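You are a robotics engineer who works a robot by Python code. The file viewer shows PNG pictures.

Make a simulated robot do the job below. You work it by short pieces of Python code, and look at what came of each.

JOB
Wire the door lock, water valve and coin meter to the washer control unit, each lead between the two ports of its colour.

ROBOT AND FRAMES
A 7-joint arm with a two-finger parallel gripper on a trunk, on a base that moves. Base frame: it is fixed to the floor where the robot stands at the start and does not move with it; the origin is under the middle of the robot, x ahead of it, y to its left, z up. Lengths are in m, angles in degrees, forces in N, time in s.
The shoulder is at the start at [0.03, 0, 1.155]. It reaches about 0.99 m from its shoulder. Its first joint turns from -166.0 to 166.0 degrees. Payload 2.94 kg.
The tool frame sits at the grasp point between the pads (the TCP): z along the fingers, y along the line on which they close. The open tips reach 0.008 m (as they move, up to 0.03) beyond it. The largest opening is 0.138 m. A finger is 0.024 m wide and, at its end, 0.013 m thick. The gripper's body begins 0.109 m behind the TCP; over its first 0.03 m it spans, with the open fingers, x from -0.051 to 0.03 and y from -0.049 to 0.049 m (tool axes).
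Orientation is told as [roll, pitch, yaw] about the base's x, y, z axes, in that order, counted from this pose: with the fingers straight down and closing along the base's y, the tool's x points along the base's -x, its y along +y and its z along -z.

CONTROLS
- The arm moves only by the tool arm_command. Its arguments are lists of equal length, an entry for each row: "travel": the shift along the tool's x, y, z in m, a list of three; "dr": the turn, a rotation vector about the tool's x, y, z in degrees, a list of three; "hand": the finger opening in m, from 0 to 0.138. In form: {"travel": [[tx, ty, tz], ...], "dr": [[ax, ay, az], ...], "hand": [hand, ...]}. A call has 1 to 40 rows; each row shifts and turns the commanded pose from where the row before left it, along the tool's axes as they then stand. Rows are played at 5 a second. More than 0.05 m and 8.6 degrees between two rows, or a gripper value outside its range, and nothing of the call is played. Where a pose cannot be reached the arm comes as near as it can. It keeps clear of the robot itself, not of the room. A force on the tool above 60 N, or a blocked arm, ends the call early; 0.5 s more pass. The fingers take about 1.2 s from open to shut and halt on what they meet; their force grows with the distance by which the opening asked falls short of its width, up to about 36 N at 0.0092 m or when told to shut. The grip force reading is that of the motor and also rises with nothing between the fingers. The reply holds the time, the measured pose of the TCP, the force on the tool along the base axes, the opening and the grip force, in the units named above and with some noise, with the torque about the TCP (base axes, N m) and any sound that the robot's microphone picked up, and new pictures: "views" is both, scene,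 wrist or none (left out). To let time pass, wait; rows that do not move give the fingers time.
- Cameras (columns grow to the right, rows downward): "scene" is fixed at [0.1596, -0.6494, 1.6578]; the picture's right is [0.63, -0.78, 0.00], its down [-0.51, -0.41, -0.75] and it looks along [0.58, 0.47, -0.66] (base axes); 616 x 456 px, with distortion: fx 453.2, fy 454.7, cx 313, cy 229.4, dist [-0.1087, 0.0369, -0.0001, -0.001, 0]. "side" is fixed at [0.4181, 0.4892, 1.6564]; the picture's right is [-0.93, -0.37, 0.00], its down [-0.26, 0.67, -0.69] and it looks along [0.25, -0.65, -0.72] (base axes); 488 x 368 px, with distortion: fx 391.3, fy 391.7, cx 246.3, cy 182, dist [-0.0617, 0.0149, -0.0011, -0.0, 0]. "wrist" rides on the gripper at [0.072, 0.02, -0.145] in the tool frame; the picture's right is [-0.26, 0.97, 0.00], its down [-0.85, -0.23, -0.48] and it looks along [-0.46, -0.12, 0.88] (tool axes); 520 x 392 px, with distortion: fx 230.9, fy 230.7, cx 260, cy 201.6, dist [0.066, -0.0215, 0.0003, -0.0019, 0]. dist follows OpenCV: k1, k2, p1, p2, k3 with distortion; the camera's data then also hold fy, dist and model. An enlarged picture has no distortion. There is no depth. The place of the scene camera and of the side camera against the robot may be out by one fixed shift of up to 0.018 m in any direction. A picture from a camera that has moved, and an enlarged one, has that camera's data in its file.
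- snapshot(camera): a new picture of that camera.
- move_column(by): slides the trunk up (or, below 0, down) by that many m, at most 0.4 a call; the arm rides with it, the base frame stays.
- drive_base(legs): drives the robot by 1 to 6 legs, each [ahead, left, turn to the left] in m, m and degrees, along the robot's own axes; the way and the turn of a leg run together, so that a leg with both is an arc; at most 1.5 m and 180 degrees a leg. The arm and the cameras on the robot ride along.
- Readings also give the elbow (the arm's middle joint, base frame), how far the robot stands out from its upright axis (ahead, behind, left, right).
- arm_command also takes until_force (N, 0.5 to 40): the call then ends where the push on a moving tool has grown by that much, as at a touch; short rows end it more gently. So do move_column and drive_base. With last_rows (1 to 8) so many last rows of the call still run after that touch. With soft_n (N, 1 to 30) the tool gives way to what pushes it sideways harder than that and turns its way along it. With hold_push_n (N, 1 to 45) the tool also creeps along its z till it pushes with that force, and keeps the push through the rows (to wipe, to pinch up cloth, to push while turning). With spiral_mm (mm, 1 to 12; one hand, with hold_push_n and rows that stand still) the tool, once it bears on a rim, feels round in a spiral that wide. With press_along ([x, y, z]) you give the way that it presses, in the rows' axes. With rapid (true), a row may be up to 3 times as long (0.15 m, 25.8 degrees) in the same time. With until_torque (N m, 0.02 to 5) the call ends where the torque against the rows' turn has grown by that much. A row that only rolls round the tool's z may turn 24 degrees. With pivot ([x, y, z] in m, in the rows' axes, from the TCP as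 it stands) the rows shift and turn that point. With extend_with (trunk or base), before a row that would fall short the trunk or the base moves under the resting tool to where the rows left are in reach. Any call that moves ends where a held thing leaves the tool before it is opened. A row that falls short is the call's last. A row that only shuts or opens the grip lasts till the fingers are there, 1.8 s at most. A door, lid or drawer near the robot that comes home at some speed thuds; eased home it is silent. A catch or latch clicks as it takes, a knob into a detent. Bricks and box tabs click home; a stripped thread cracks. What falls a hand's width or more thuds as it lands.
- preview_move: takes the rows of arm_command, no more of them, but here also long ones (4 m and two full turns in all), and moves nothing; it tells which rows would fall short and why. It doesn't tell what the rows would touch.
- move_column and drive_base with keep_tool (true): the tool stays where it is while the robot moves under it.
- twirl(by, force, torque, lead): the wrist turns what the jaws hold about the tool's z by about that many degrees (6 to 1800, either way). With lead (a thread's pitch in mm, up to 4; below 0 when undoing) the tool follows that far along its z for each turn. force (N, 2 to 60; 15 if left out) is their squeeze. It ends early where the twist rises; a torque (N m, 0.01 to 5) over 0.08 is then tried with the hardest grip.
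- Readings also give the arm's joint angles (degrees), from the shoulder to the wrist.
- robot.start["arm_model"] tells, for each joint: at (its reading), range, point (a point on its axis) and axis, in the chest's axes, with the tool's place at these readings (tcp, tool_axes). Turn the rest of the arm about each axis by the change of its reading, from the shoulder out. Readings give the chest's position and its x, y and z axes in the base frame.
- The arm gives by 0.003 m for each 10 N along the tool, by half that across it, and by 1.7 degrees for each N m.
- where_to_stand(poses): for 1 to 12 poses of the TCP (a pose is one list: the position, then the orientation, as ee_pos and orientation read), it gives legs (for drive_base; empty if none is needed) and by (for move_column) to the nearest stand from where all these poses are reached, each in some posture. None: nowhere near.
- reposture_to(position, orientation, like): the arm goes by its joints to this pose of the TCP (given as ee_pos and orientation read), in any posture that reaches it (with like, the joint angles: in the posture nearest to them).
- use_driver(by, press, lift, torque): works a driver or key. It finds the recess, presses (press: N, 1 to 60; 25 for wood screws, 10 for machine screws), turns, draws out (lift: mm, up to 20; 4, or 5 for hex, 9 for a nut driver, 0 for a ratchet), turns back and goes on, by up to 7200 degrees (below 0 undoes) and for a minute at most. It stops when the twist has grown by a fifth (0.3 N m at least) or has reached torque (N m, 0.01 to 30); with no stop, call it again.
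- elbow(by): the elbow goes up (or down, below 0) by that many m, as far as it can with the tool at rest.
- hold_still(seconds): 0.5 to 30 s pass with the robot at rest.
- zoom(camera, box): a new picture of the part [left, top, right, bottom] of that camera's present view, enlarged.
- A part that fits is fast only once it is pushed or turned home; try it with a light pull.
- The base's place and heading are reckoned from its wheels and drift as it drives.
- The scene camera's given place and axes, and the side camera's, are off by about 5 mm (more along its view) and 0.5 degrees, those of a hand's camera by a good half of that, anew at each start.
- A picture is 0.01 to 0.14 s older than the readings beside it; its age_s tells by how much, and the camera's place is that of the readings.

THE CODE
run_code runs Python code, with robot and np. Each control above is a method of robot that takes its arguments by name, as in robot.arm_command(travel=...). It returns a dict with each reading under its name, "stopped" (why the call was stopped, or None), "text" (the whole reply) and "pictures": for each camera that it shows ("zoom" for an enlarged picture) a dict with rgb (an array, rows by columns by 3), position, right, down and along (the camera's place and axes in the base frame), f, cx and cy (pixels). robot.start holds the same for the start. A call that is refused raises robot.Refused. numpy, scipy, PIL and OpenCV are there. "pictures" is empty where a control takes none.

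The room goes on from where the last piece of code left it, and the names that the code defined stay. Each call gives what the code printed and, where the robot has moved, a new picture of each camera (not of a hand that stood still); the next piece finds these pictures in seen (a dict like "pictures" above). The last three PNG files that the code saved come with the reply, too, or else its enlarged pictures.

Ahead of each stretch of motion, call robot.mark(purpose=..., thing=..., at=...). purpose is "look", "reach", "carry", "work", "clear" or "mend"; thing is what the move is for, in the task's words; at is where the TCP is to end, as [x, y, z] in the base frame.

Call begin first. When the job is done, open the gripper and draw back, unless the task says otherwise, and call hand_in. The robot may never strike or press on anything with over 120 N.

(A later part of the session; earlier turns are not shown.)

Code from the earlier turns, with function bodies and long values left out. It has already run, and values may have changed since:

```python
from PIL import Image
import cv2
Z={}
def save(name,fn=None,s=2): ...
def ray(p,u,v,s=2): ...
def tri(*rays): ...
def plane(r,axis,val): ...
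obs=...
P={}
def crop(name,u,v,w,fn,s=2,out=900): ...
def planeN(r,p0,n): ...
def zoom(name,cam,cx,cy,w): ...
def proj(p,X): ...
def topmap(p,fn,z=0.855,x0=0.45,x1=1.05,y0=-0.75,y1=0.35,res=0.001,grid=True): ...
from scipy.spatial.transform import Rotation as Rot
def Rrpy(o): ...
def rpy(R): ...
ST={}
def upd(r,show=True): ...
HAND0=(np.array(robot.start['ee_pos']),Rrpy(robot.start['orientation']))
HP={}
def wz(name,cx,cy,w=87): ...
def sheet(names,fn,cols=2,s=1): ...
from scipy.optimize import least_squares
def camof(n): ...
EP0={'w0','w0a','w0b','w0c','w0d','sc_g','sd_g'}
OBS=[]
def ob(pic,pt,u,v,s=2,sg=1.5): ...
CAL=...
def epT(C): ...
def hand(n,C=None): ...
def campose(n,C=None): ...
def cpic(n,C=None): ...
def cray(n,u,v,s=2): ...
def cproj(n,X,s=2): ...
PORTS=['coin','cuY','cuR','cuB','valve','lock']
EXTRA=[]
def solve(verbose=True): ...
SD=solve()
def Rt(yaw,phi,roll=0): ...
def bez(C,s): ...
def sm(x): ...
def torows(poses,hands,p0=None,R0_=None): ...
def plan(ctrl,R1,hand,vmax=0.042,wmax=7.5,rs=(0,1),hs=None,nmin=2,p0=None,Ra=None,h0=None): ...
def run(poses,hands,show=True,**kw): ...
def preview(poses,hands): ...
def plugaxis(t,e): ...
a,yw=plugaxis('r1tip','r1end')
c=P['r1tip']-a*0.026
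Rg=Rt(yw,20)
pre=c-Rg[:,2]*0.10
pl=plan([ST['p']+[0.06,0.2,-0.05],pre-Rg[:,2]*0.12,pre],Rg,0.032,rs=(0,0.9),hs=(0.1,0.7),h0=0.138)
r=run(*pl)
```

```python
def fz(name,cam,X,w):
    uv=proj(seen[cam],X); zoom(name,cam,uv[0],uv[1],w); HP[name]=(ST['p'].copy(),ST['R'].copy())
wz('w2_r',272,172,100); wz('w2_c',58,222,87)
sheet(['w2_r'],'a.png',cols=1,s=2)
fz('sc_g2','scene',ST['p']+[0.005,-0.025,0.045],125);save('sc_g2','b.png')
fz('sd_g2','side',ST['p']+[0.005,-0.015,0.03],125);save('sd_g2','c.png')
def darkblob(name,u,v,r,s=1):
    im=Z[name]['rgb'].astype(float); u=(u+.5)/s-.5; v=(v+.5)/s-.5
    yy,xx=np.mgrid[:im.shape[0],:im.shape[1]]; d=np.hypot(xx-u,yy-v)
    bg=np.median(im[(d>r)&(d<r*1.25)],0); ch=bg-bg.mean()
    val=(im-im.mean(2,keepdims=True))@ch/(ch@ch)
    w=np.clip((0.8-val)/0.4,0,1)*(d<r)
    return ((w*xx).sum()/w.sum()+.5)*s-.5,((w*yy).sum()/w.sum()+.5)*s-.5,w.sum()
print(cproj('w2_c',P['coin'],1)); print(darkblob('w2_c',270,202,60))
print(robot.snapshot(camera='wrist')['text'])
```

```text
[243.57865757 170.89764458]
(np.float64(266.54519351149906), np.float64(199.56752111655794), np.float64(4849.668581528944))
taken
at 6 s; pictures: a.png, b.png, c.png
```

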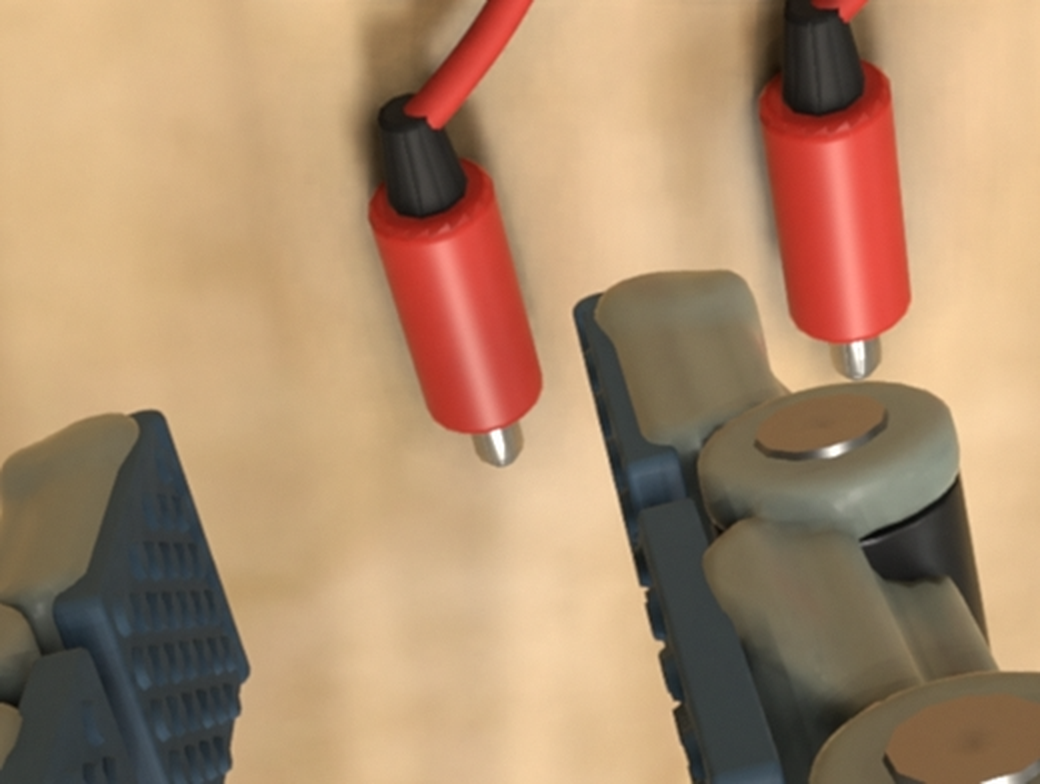

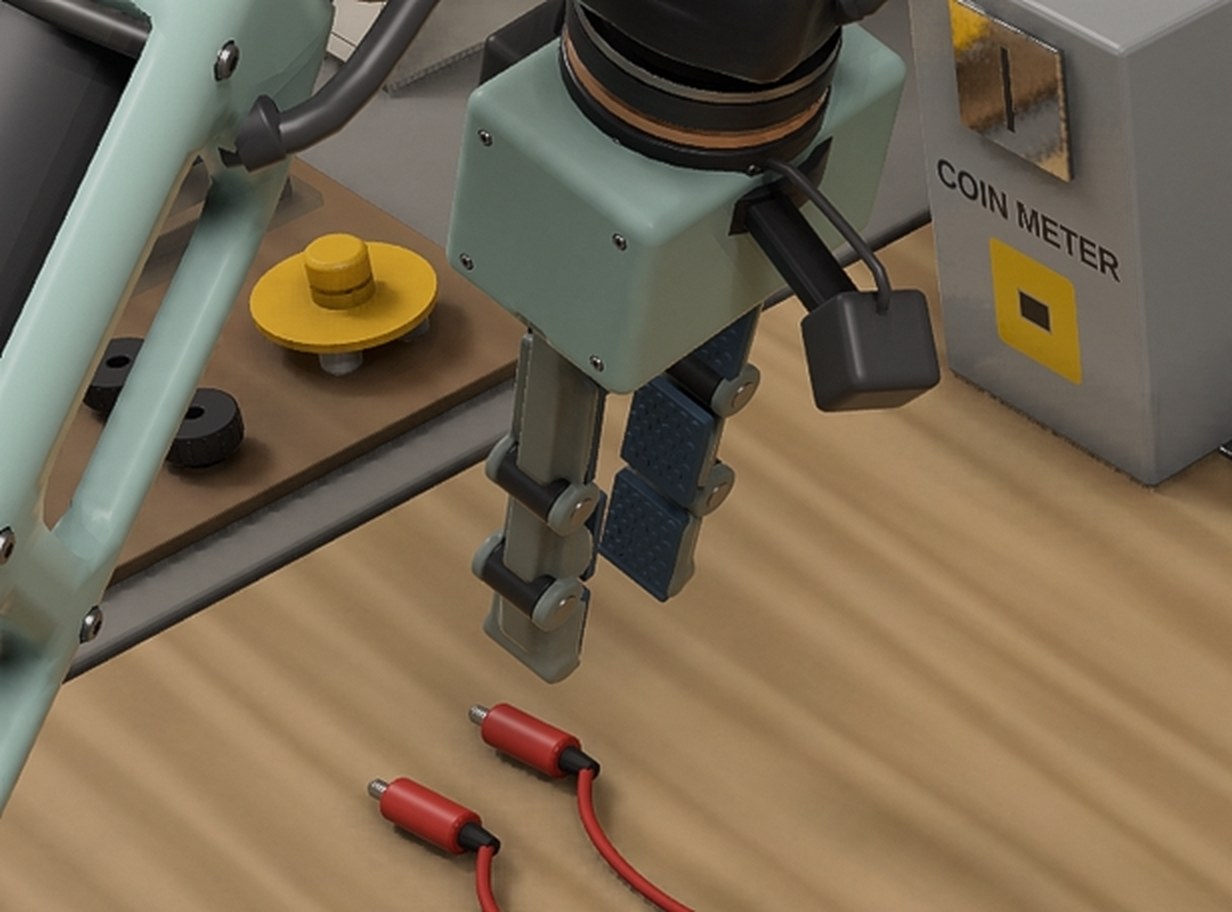

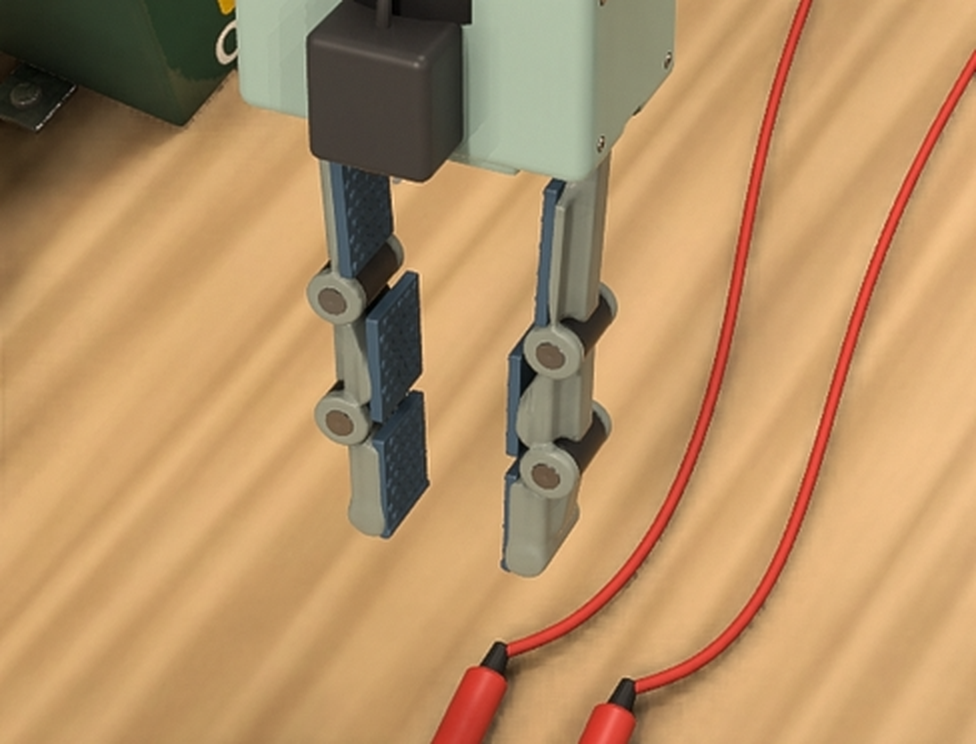

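```python
for nm,uv in dict(tf=(485,137),tr=(620,241),bf=(466,262),br=(597,363)).items(): ob('sc_g2','@+'+nm,*uv)
for nm,uv in dict(bf=(601,144),br=(668,62)).items(): ob('sd_g2','@+'+nm,*uv)
ob('sc_g2','#m32r',665,600,2,3);ob('sc_g2','#m32f',603,557,2,3);ob('sd_g2','#m32f',388,537,2,3);ob('sd_g2','#m32r',428,485,2,3)
ob('w2_r','#m32r',158,412,2,5);ob('w2_r','#m32f',247,672,2,5)
ob('w2_r','r1end',405,114,2,5);ob('w2_r','r1tip',503,458,2,5);ob('w2_r','r2tip',857,372,2,5);ob('w2_r','r2end',812,2,2,6)
ob('w2_c','coin',266.5,199.6,1,2)
SD=solve()
for k in PORTS+['r1tip','r1end','r2tip','r2end','b1tip','coin_bl','lock_bl','#m32r','#m32f']: print(k,P[k].round(4),(SD[k]*1e3).round(1))
im=Z['w2_c']['rgb'].copy(); cv2.drawMarker(im,(266,200),(0,255,0)); Image.fromarray(im).save('a.png')
```

```text
cost 33.4 n 289
scene [-3.8 10.7 -8.5] [-0.19  0.01 -0.13]
side [-11.2   5.6  -5.1] [0.01 0.12 0.03]
wrist [ 4.6 -1.  -1. ] [-0.45  0.04 -0.09]
ep [-0.0008  0.0003 -0.0027] scr [ 0.0211 -0.0211  0.0472 -0.1639 -0.1218]
coin [0.9315 0.1839 0.894 ] [0.8 0.9 1.7]
cuY [ 0.918  -0.0157  0.8941] [0.7 0.9 1.7]
cuR [ 0.9124 -0.1008  0.8939] [0.7 0.9 1.7]
cuB [ 0.9068 -0.1856  0.894 ] [0.7 0.9 1.8]
valve [ 0.8938 -0.3756  0.8941] [0.9 0.9 1.8]
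lock [ 0.8812 -0.5604  0.8942] [1.2 1.1 1.8]
r1tip [0.7227 0.2091 0.8558] [0.6 0.8 1.8]
r1end [0.7269 0.1631 0.8554] [0.6 0.8 1.8]
r2tip [0.683  0.2058 0.8557] [0.6 0.8 1.8]
r2end [0.6873 0.1595 0.8552] [0.6 0.8 1.8]
b1tip [ 0.5974 -0.2633  0.8552] [0.7 0.6 1.9]
coin_bl [0.9365 0.2308 0.8496] [1.1 1.1 1.9]
lock_bl [ 0.8857 -0.5173  0.8504] [1.4 1.2 2. ]
#m32r [ 0.0121 -0.0167  0.0294] [0.7 0.7 2. ]
#m32f [-0.0114 -0.0167  0.0297] [0.7 0.7 2. ]
at 6 s; pictures: a.png
```

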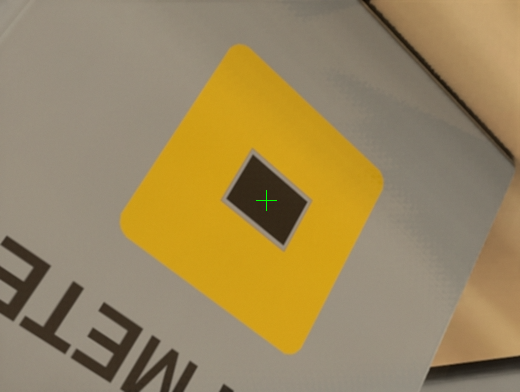

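```python
EXTRA.append(lambda C,Q: list((Q['#m32r']-[0.012,-0.0162,0.0297])/0.0006)+list((Q['#m32f']-[-0.012,-0.0162,0.0297])/0.0006))
SD=solve(False)
zax=np.mean([P[k][2] for k in ['r1tip','r1end','r2tip','r2end']]); print('axis z',zax,'port z',P['cuR'][2])
a,yw=plugaxis('r1tip','r1end'); l=np.array([-a[1],a[0],0])
for nm,uv in dict(rearL=(369,213),rearR=(493,183),frontL=(431,408),frontR=(542,380),tip=(504,466)).items():
    X=plane(cray('w2_r',*uv),2,zax)-P['r1tip']; print(nm,round(X@a*1e3,1),round(X@l*1e3,1))
print(P['r1tip'],yw)
```

```text
axis z 0.8554457943027458 port z 0.8937791017766964
rearL -35.8 -6.2
rearR -35.5 6.5
frontL -8.8 -6.2
frontR -8.8 6.1
tip 2.1 -0.4
[0.72238564 0.20924314 0.85576172] 95.19919467125739
at 6 s; pictures: none, as the robot has not moved
```

```python
TAB=0.849
def graspT(front,yaw,phi,back=0.015,clear=0.0013,ext=0.030):
    R=Rt(yaw,phi); a=np.array([np.cos(np.radians(yaw)),np.sin(np.radians(yaw)),0])
    tc=front-a*back; tc[2]=TAB+clear+0.012*np.sin(np.radians(phi))
    return tc-R[:,2]*ext,R
g,Rg=graspT(P['r1tip']-a*0.0085,yw,20)
print(g)
mid=g-Rg[:,2]*0.008
robot.mark(purpose='reach',thing='red lead (door lock), first plug',at=g.tolist())
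r=run(*plan([g-Rg[:,2]*0.04,mid],Rg,0.028,vmax=0.025))
wz('w3_r',255,200,110); sheet(['w3_r'],'a.png',cols=1,s=2)
```

```text
[0.72544498 0.17562144 0.88259502]
{'t': 7.6, 'stopped': None, 'ee_pos': [0.7256, 0.1737, 0.8927], 'orientation': [0.1, -20.1, 95.3], 'force': [-0.4, 0.0, 0.0], 'ft_torque': [0.01, -0.01, 0.01], 'gripper_width': 0.0281, 'finger_force': 0.0, 'joint angles': [-11.8, 52.9, 22.6, 81.5, 1.6, 40.8, -71.1]}
err mm [-0.1  0.8  2.6] deg [0.09 0.1  0.14]
at 8 s; pictures: scene, wrist, side, a.png
```

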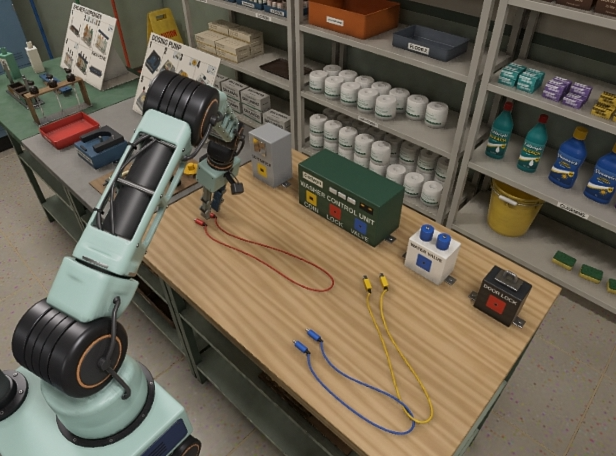

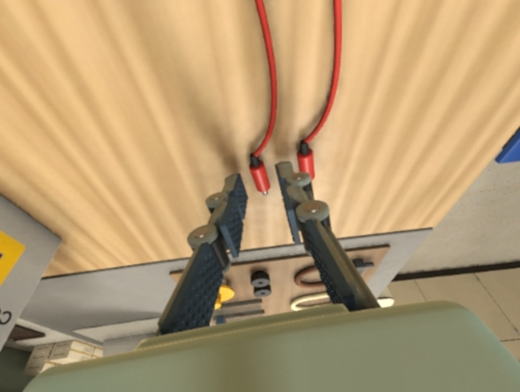

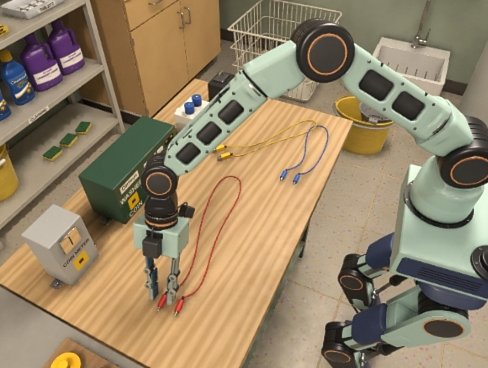

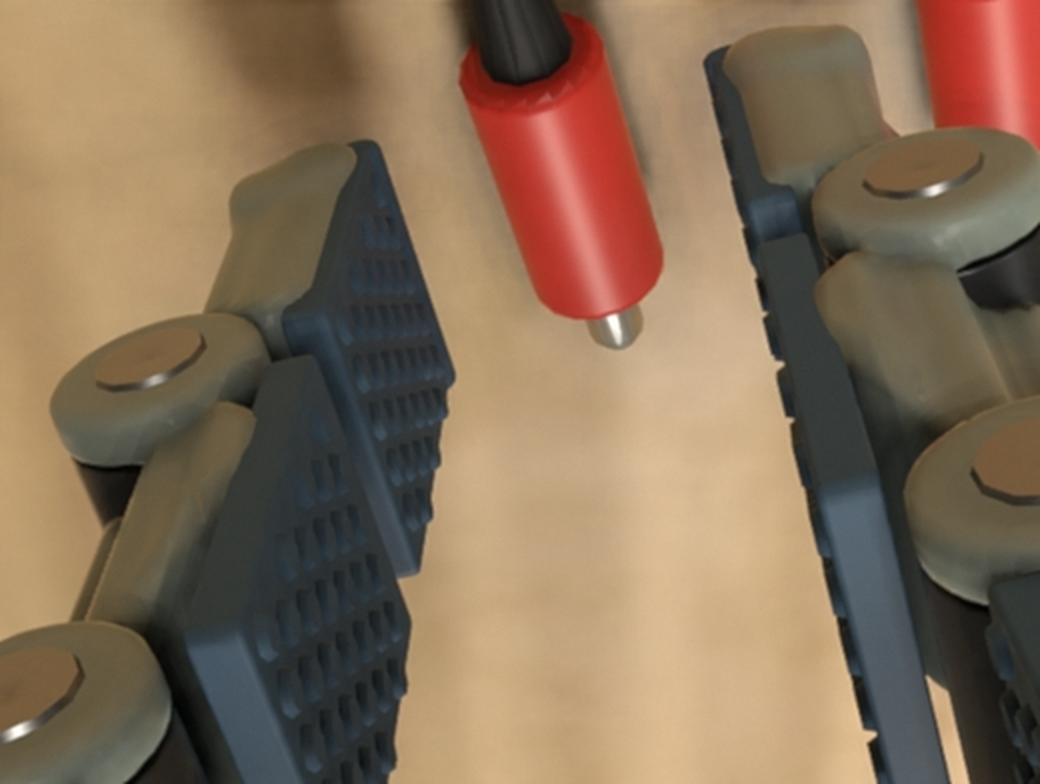

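```python
def Mof(q):
    M=np.stack([q['right'],q['down'],q['along']],1); U,_,Vt=np.linalg.svd(M); return U@Vt
for n in ['w0','w1_r','w1_l','w2_r','w2_c','w3_r']:
    p,R=HP[n]; print(n,((R.T@(np.array(Z[n]['position'])-p))*1e3).round(1),Rot.from_matrix(R.T@Mof(Z[n])).as_rotvec(degrees=True).round(2))
for i in range(3):
    s=robot.snapshot(camera='wrist'); print(s['pictures']['wrist']['position'],[k for k in s])
print(seen['wrist']['position'])
print(ST['r']['text'])
```

```text
w0 [  72.2   20.4 -144. ] [-19.93 -25.94 102.57]
w1_r [  72.3   20.6 -143.8] [-19.78 -25.9  102.77]
w1_l [  72.3   20.6 -143.8] [-19.78 -25.9  102.77]
w2_r [  71.2   20.1 -144. ] [-20.07 -25.9  102.77]
w2_c [  71.2   20.1 -144. ] [-20.07 -25.9  102.77]
w3_r [  72.4   19.4 -142.9] [-20.02 -25.97 102.73]
[0.7174 0.0553 1.002 ] ['stopped', 'text', 'taken', 'pictures']
[0.7174 0.0553 1.002 ] ['stopped', 'text', 'taken', 'pictures']
[0.7174 0.0553 1.002 ] ['stopped', 'text', 'taken', 'pictures']
[0.7174 0.0553 1.002 ]
t: 7.6
ee_pos: [0.7256, 0.1737, 0.8927]
orientation: [0.1, -20.1, 95.3]
force: [-0.4, 0.0, 0.0]
ft_torque: [0.01, -0.01, 0.01]
gripper_width: 0.0281
finger_force: 0.0
joint angles: [-11.8, 52.9, 22.6, 81.5, 1.6, 40.8, -71.1]
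elbow: [0.514, -0.1043, 1.3445]
joints allow a turn about the tool's z of: [280.0, -140.0]
trunk travel left (down, up): [-0.375, 0.079]
robot x, y, heading: [0.1823, -0.1798, 0.7]
stands out: [0.605, 0.283, 0.373, 0.283]
chest position: [0.1855, -0.1833, 1.1534]
chest axes: [[0.9999, 0.0117, 0.0], [-0.0117, 0.9999, 0.0], [0.0, 0.0, 1.0]]
at 8 s; pictures: none, as the robot has not moved
```

```python
OFFC=np.array([0.0721,0.0202,-0.1437]); RELC=Rot.from_rotvec([-19.95,-25.92,102.72],degrees=True).as_matrix()
def fuse(r=None):
    q=robot.snapshot(camera='wrist')['pictures']['wrist']
    Rc=Mof(q)@RELC.T; pc=np.array(q['position'])-Rc@OFFC
    pr=np.array(ST['r']['ee_pos']); Rr=Rrpy(ST['r']['orientation'])
    ST['p']=0.6*pc+0.4*pr; ST['R']=Rot.from_matrix([Rc,Rr]).mean([0.6,0.4]).as_matrix(); ST['wpic']=q
    return (pc-pr)*1e3
def run(poses,hands,show=True,**kw):
    rows=torows(poses,hands)
    r=upd(robot.arm_command(**rows,**kw),show)
    ST['cmd']=poses[-1]; d=fuse()
    if show: print('  pose',ST['p'].round(4),'err mm',((ST['p']-poses[-1][0])*1e3).round(1),'deg',Rot.from_matrix(ST['R']@poses[-1][1].T).as_rotvec(degrees=True).round(2),'cam-read',d.round(1))
    extra=[l for l in r['text'].split('\n') if l.split(':')[0] not in ('t','ee_pos','orientation','force','ft_torque','gripper_width','finger_force','joint angles','elbow',"joints allow a turn about the tool's z of",'trunk travel left (down, up)','robot x, y, heading','stands out','chest position','chest axes')]
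    if extra: print('  >>',extra)
    return r
print(fuse(),ST['p'])
HP['w3_r']=(ST['p'].copy(),ST['R'].copy())
for nm,uv in dict(rearL=(459,75),rearR=(603,42),frontL=(538,292),frontR=(662,262),tip=(619,350)).items():
    X=plane(cray('w3_r',*uv),2,zax)-P['r1tip']; print(nm,round(X@a*1e3,1),round(X@l*1e3,1))
r=run(*plan([g],Rg,0.028,vmax=0.004),until_force=4)
```

```text
[ 0.84259208  0.17927158 -0.76056461] [0.72610556 0.17380756 0.89224366]
rearL -39.0 -6.9
rearR -38.6 5.8
frontL -11.2 -7.1
frontR -11.2 5.1
tip -0.7 -1.5
{'t': 8.8, 'stopped': None, 'ee_pos': [0.7248, 0.176, 0.8826], 'orientation': [0.1, -19.8, 95.1], 'force': [0.5, 0.2, 0.7], 'ft_torque': [-0.03, 0.03, -0.02], 'gripper_width': 0.0281, 'finger_force': 0.0, 'joint angles': [-12.5, 53.6, 22.1, 81.6, 1.4, 39.8, -70.4]}
  pose [0.7257 0.1764 0.8832] err mm [0.2 0.8 0.6] deg [-0.19  0.03 -0.21] cam-read [1.4 0.6 1. ]
at 9 s; pictures: scene, wrist, side
```

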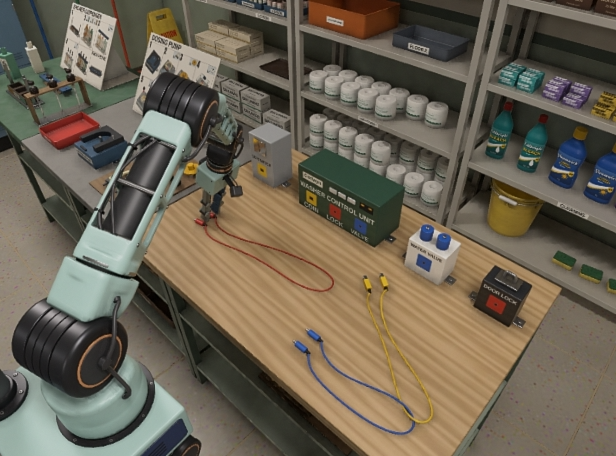

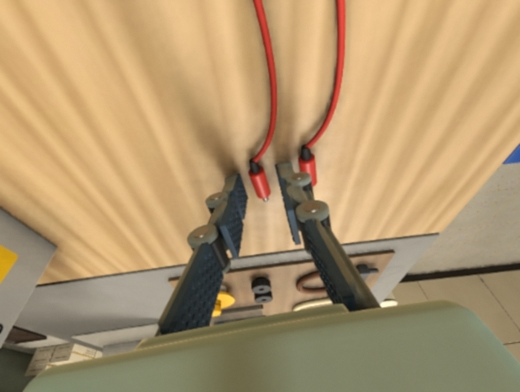

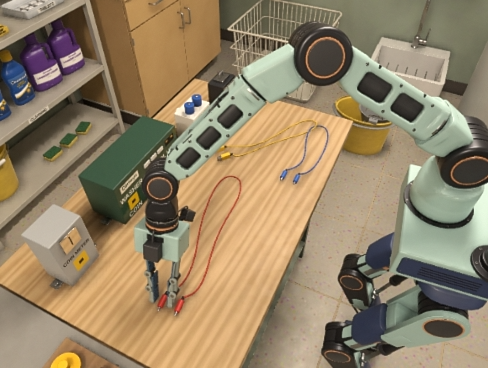

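```python
wz('w4_r',265,185,90); sheet(['w4_r'],'a.png',cols=1,s=2)
fz('sc_g4','scene',ST['p']+[0.0,0.0,0.0],103);save('sc_g4','b.png')
fz('sd_g4','side',ST['p']+[0.0,0.0,0.0],82);save('sd_g4','c.png')
```

```text
at 9 s; pictures: a.png, b.png, c.png
```

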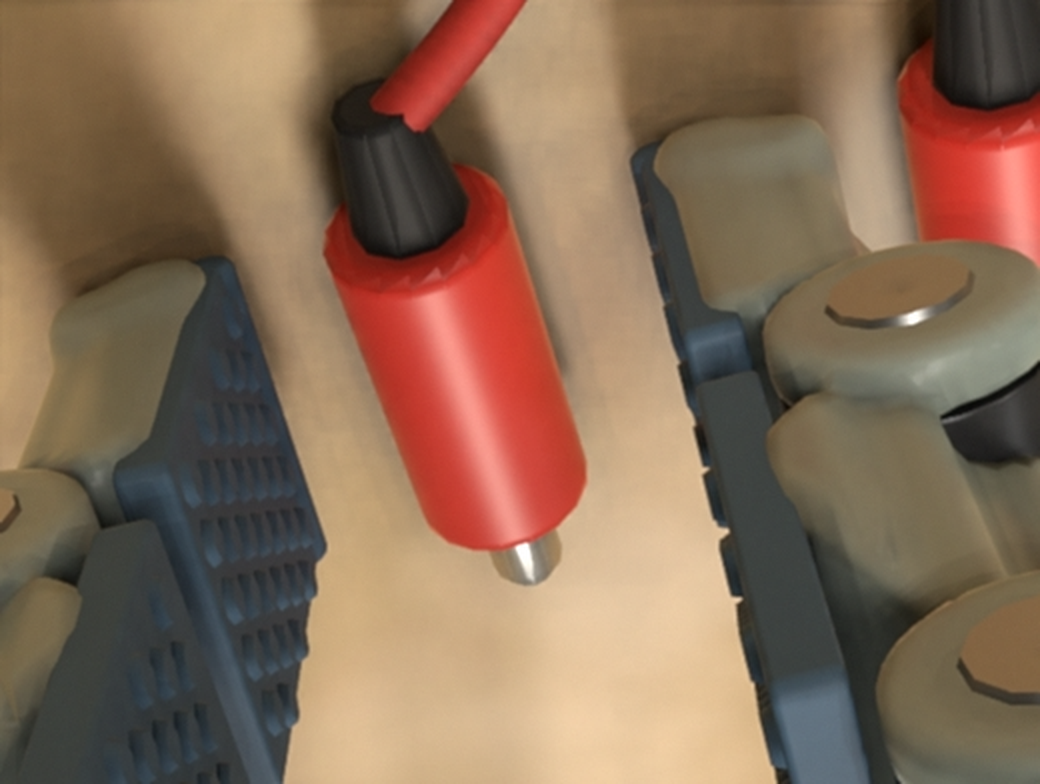

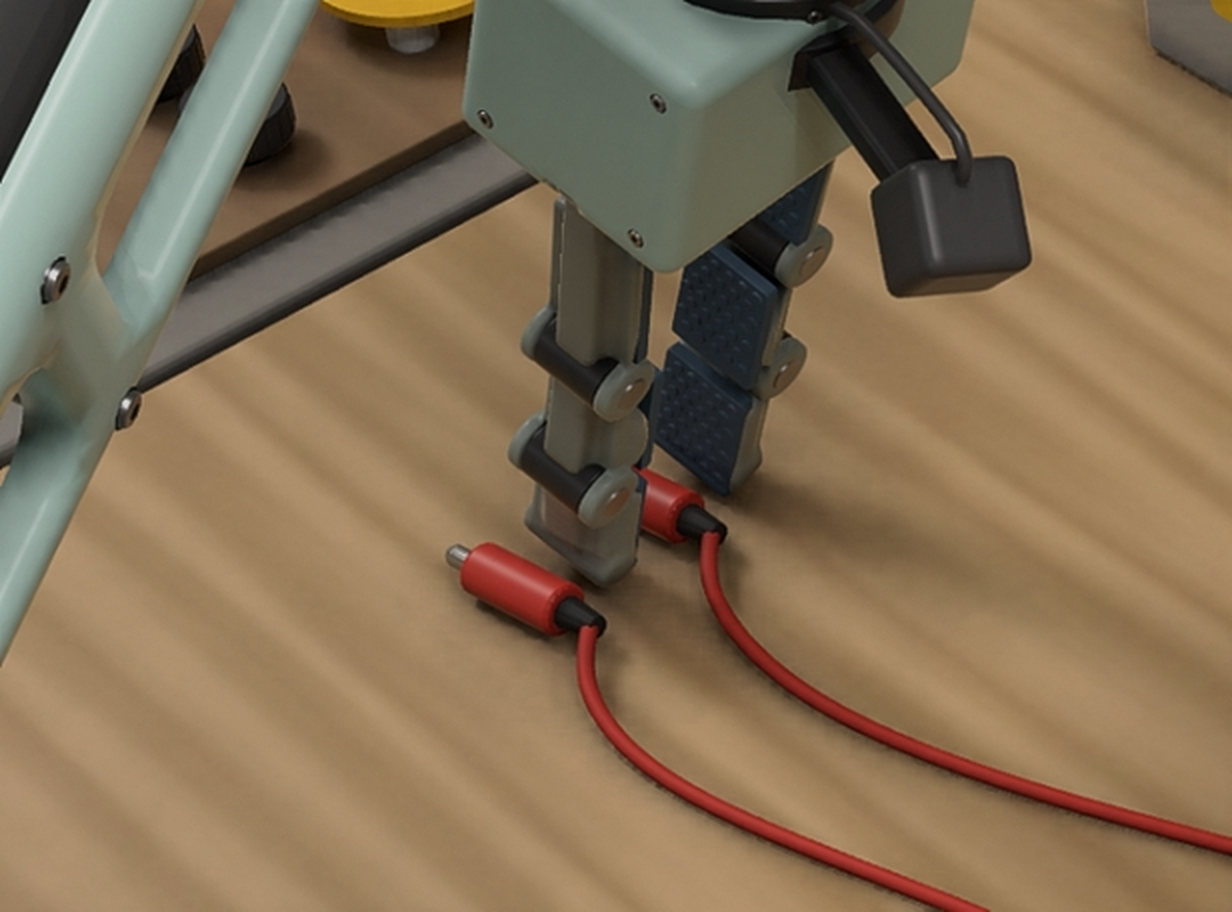

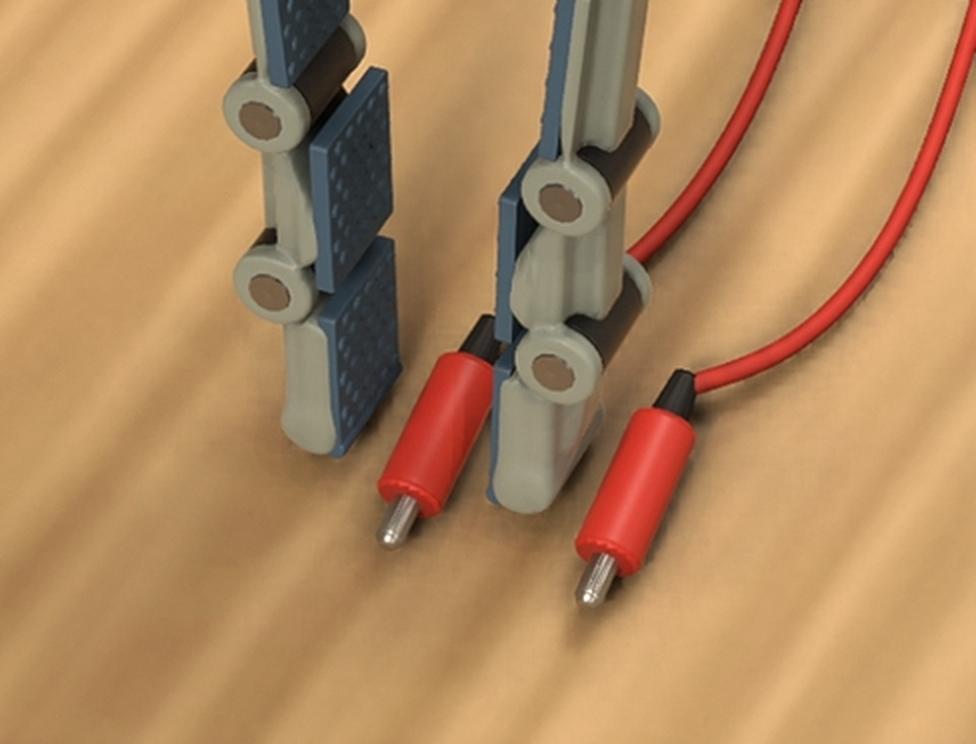

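```python
STN={}; PST={}
def station(sid,p,R,pics):
    STN[sid]=(np.array(p),np.array(R)); CAL.setdefault('s%s'%sid,np.zeros(6))
    for n in pics: PST[n]=sid
def fused(n):
    q=Z[n]; Rc=Mof(q)@RELC.T; pc=np.array(q['position'])-Rc@OFFC; p,R=HP[n]
    return 0.55*pc+0.45*p,Rot.from_matrix([Rc,R]).mean().as_matrix()
station(0,*fused('w0'),EP0)
station(1,*fused('w1_r'),['w1_r','w1_b','w1_y','w1_cu','w1_l','sc_g1'])
station(2,*fused('w2_r'),['w2_r','w2_c','sc_g2','sd_g2'])
station(3,*HP['w3_r'],['w3_r']); station(4,*HP['w4_r'],['w4_r','sc_g4','sd_g4'])
def hand(n,C=None):
    C=C or CAL; sid=PST[n]; p,R=STN[sid]; d=C['s%s'%sid]
    p=p+d[:3]; R=Rot.from_rotvec(d[3:]).as_matrix()@R
    if sid==0:
        Re,te=epT(C); return Re@p+te,Re@R
    return p,R
MC={}
def campose(n,C=None):
    C=C or CAL; c=camof(n); d=C[c]
    if c=='wrist':
        p,R=hand(n,C); return p+R@(OFFC+d[:3]),R@RELC@Rot.from_rotvec(d[3:]).as_matrix()
    if c not in MC: MC[c]=Mof(robot.start['pictures'][c])
    return np.array(Z[n]['position'])+d[:3],MC[c]@Rot.from_rotvec(d[3:]).as_matrix()
EXTRA.append(lambda C,Q: np.concatenate([C['s%s'%s]/([0.0005]*3+[0.0014]*3) for s in STN]))
for pic,d in {'w4_r':{'#m28r':(230,262),'#m28f':(325,548),'r1end':(374,108),'r1rear':(414,220),'r1front':(507,499)},
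 'w3_r':{'#m28r':(375,143),'#m28f':(453,380),'r1rear':(531,58.5),'r1front':(600,277)},'w2_r':{'r1rear':(431,198),'r1front':(486.5,394)}}.items():
    for k,uv in d.items(): ob(pic,k,*uv,2,4)
for pic,d in {'sc_g4':{'#m28r':(725,496),'#m28f':(657,441),'r1end':(719,529),'r2end':(599,624),'r2tip':(452,553),'@+tr':(658,102),'@+bf':(485,118),'@+br':(635,239)},
 'sd_g4':{'#m28r':(400,372),'#m28f':(342,456),'r1tip':(388,540),'r2tip':(587,600),'r2end':(685,376)}}.items():
    for k,uv in d.items(): ob(pic,k,*uv,2,1.5 if k[0]=='@' else 2.5)
P['r1rear']=P['r1tip']-a*0.036;P['r1front']=P['r1tip']-a*0.009
EXTRA.append(lambda C,Q: list((Q['#m28r']-Q['#m32r']-[0,0.0021,0.0001])/0.0003)+list((Q['#m28f']-Q['#m32f']-[0,0.0021,0.0001])/0.0003)+[(Q[k][2]-Q['r1end'][2])/0.0005 for k in('r1rear','r1front')])
import time;t0=time.time()
SD=solve();print(time.time()-t0)
for k in PORTS+['r1tip','r1front','r1rear','r1end','r2tip','r2end','b1tip','coin_bl','lock_bl','#m28r','#m28f']: print(k,P[k].round(4),(SD[k]*1e3).round(1))
for s in STN: print(s,(CAL['s%s'%s][:3]*1e3).round(1),np.degrees(CAL['s%s'%s][3:]).round(2))
p,R=hand('w4_r'); print('corner',p+R@P['#m28r'],p+R@P['#m28f'])
```

```text
cost 35.5 n 381
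scene [-2.4 11.5 -9. ] [-0.23 -0.03 -0.03]
side [-10.3   4.7  -4.7] [-0.07  0.15  0.03]
wrist [ 2.4 -0.7 -1.1] [-0.19 -0.04 -0.05]
ep [-0.0005 -0.001  -0.0001] scr [ 0.0209 -0.0212  0.0477 -0.1635 -0.1215]
  big ('sc_g4', '#m28f') [-6.5 -3.2]
34.5179967880249
coin [0.9314 0.1837 0.8936] [0.7 0.7 0.7]
cuY [ 0.9176 -0.0157  0.8937] [0.7 0.7 0.7]
cuR [ 0.912  -0.1006  0.8935] [0.7 0.7 0.7]
cuB [ 0.9062 -0.1853  0.8935] [0.8 0.7 0.7]
valve [ 0.8931 -0.375   0.8936] [1.  0.8 0.8]
lock [ 0.8804 -0.5595  0.8936] [1.3 1.  0.8]
r1tip [0.7227 0.209  0.8559] [0.6 0.6 0.7]
r1front [0.7239 0.2003 0.8555] [0.5 0.9 0.9]
r1rear [0.726  0.1728 0.8554] [0.5 0.8 0.9]
r1end [0.7269 0.163  0.8554] [0.5 0.6 0.7]
r2tip [0.6831 0.2057 0.8557] [0.5 0.6 0.7]
r2end [0.6874 0.1597 0.8553] [0.5 0.6 0.7]
b1tip [ 0.5972 -0.2627  0.8553] [0.8 0.7 0.8]
coin_bl [0.9363 0.2307 0.8494] [1.  0.9 1.1]
lock_bl [ 0.8849 -0.5165  0.8498] [1.6 1.2 1.3]
#m28r [ 0.0117 -0.0143  0.0298] [0.4 0.4 0.5]
#m28f [-0.0116 -0.0143  0.0298] [0.4 0.4 0.5]
0 [-0.  -0.   0.5] [-0.05 -0.07  0.  ]
1 [-0.1  0.1 -0.3] [ 0.01  0.   -0.01]
2 [ 0.5 -0.6 -0.2] [-0.    0.03  0.03]
3 [-0.1  0.3  0.2] [0.01 0.   0.  ]
4 [-0.3  0.2 -0.2] [-0.03 -0.01 -0.02]
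corner [0.73964323 0.17681946 0.85102157] [0.73775878 0.19872068 0.85890742]
at 9 s; pictures: none, as the robot has not moved
```

```python
def grip(w,n=1,show=True):
    r=upd(robot.arm_command(travel=[[0,0,0]]*n,dr=[[0,0,0]]*n,hand=[w]*n),show); fuse(); return r
r=run([(ST['p']+[0,0,-0.0007],ST['R'])]*3,[0.022,0.0,0.0])
wz('w5_r',265,185,90); sheet(['w5_r'],'a.png',cols=1,s=2)
fz('sd_g5','side',ST['p']+[0.0,0.0,0.0],82);save('sd_g5','c.png')
```

```text
{'t': 10.2, 'stopped': None, 'ee_pos': [0.7248, 0.176, 0.8826], 'orientation': [0.1, -19.8, 95.1], 'force': [-1.0, -0.5, 0.5], 'ft_torque': [-0.01, -0.01, 0.03], 'gripper_width': 0.0127, 'finger_force': 35.8, 'joint angles': [-12.5, 53.6, 22.1, 81.6, 1.4, 39.8, -70.4]}
  pose [0.7257 0.1764 0.8832] err mm [0.  0.  0.7] deg [ 0. -0.  0.] cam-read [1.4 0.6 1. ]
  >> ['mean force: [-0.3, -0.06, -0.04]']
at 10 s; pictures: scene, wrist, side, a.png, c.png
```

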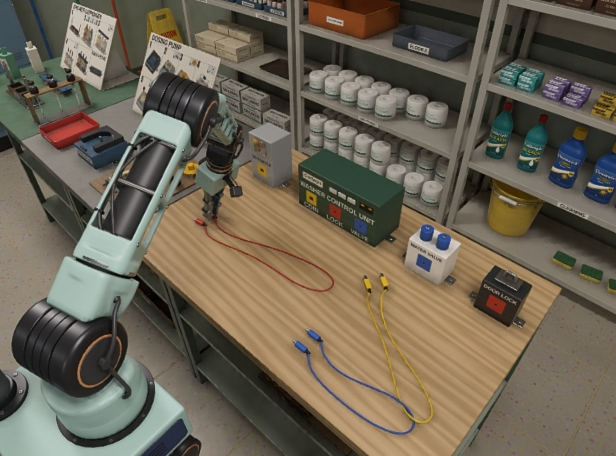

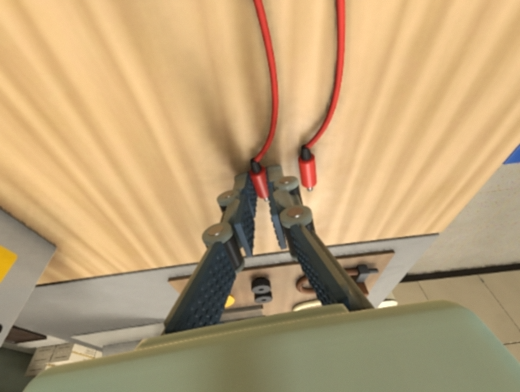

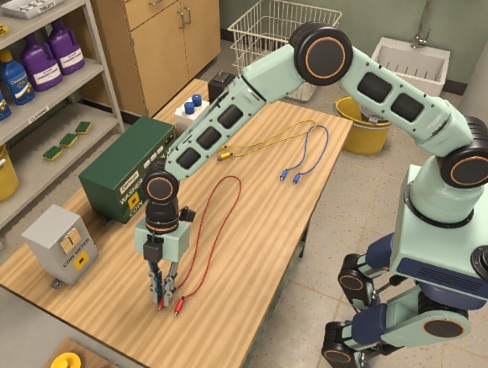

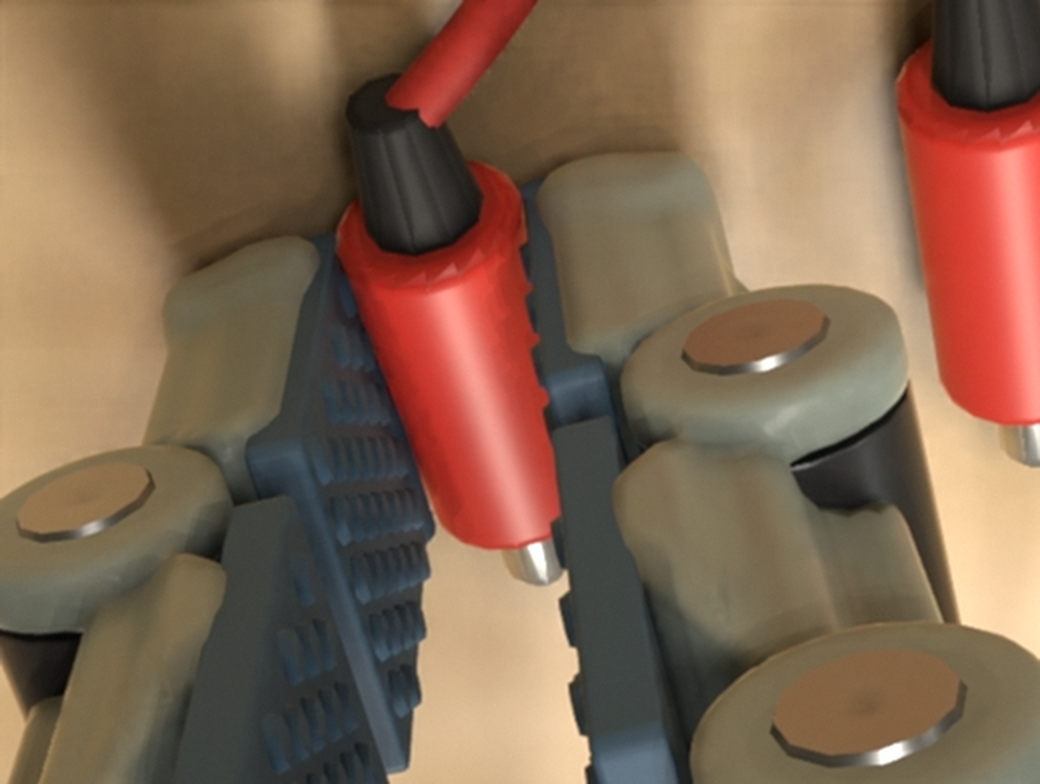

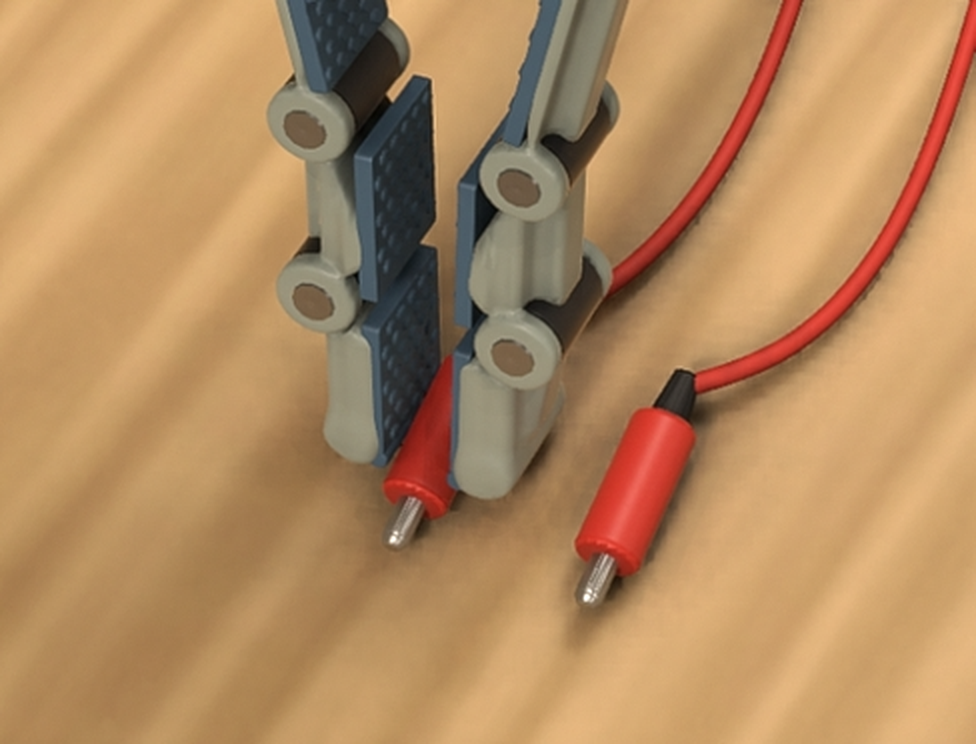

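```python
YAWP=-3.93; nP=np.array([np.cos(np.radians(YAWP)),np.sin(np.radians(YAWP)),0]); tP=np.array([-nP[1],nP[0],0]); UP=np.array([0,0,1.])
p,R=hand('w4_r'); FT=R.T@(P['r1front']-p); FT[1]=0; PHI=-rpy(R)[1]; print('front in tool',FT,PHI)
PIN=0.0105
def insT(port,gap,FT,phi,off=(0,0),pin=PIN):
    R=Rt(YAWP,phi); f=P[port]-nP*(gap+pin)+tP*off[0]+UP*off[1]
    return f-R@FT,R
q,Ri=insT('cuR',0.014,FT,PHI); print(q)
pl=plan([ST['p']+[0,0,0.07],[0.76,0.02,0.96],q-nP*0.09,q],Ri,0.0,rs=(0.06,0.85),vmax=0.035)
print(len(pl[0])); preview(*pl)
robot.mark(purpose='carry',thing='red lead, first plug, to the control unit LOCK port',at=q.tolist())
r=run(*pl)
```

```text
front in tool [-0.01308279  0.          0.03394145] 19.776745992121754
[ 0.86379709 -0.09730736  0.92100387]
18
every row is in reach
{'t': 14.3, 'stopped': None, 'ee_pos': [0.8634, -0.0946, 0.9185], 'orientation': [-0.3, -20.0, -3.6], 'force': [-0.2, -0.2, 0.5], 'ft_torque': [-0.01, -0.01, -0.01], 'gripper_width': 0.0127, 'finger_force': 35.9, 'joint angles': [-21.0, 46.7, -17.9, 86.7, 15.6, 29.4, 2.7]}
  pose [ 0.863  -0.0944  0.9186] err mm [-0.8  2.9 -2.4] deg [-0.31 -0.21  0.19] cam-read [-0.7  0.3  0.2]
at 14 s; pictures: scene, wrist, side
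```

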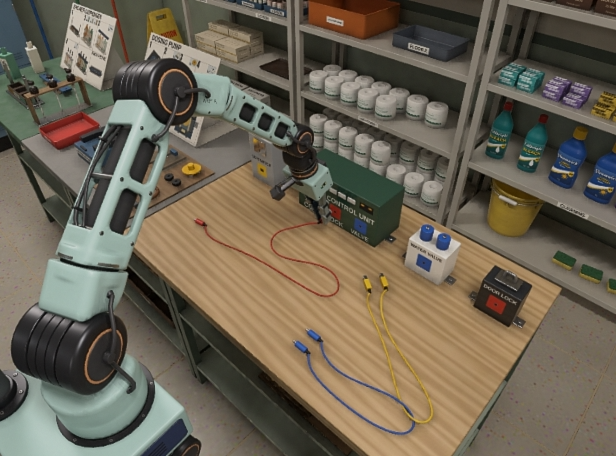

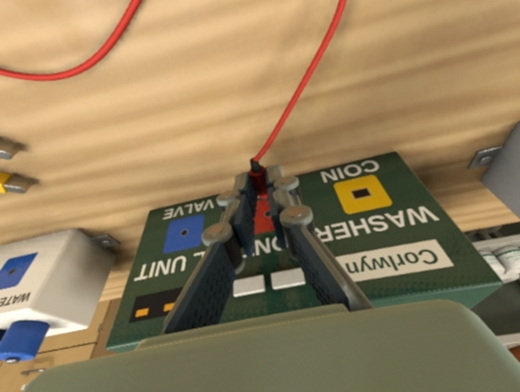

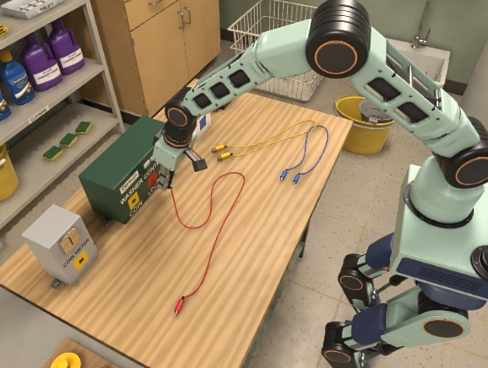

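```python
def shots(sid,X,extra={}):
    names=[]
    wz('w%s_p'%sid,265,195,90); names.append('w%s_p'%sid)
    for k,(u,v) in extra.items(): wz('w%s_%s'%(sid,k),u,v,90); names.append('w%s_%s'%(sid,k))
    fz('sc_g%s'%sid,'scene',X,103); fz('sd_g%s'%sid,'side',X,82)
    station(sid,ST['p'],ST['R'],names+['sc_g%s'%sid,'sd_g%s'%sid])
    save('w%s_p'%sid,'a.png'); save('sc_g%s'%sid,'b.png'); save('sd_g%s'%sid,'c.png')
shots(6,P['cuR']+[-0.02,0,0.02],dict(B=(184,232),Y=(361,194),V=(20,270)))
for n,k,r_ in [('w6_B','cuB',35),('w6_Y','cuY',60)]:
    uv=cproj(n,P[k],1); print(k,uv,darkblob(n,*uv,r_))
print(cproj('w6_p',P['cuR']),cproj('sc_g6',P['cuR']),cproj('sd_g6',P['cuR']))
```

```text
cuB [256.58366076 200.63675076] (np.float64(258.1918267272648), np.float64(199.14108619597164), np.float64(1327.3694430250382))
cuY [265.21765732 192.02678133] (np.float64(262.8946877506087), np.float64(191.71319122835865), np.float64(5295.948773086495))
[555.30247838 610.73302524] [719.69809286 444.48533554] [383.80966622 365.33672603]
at 14 s; pictures: a.png, b.png, c.png
```

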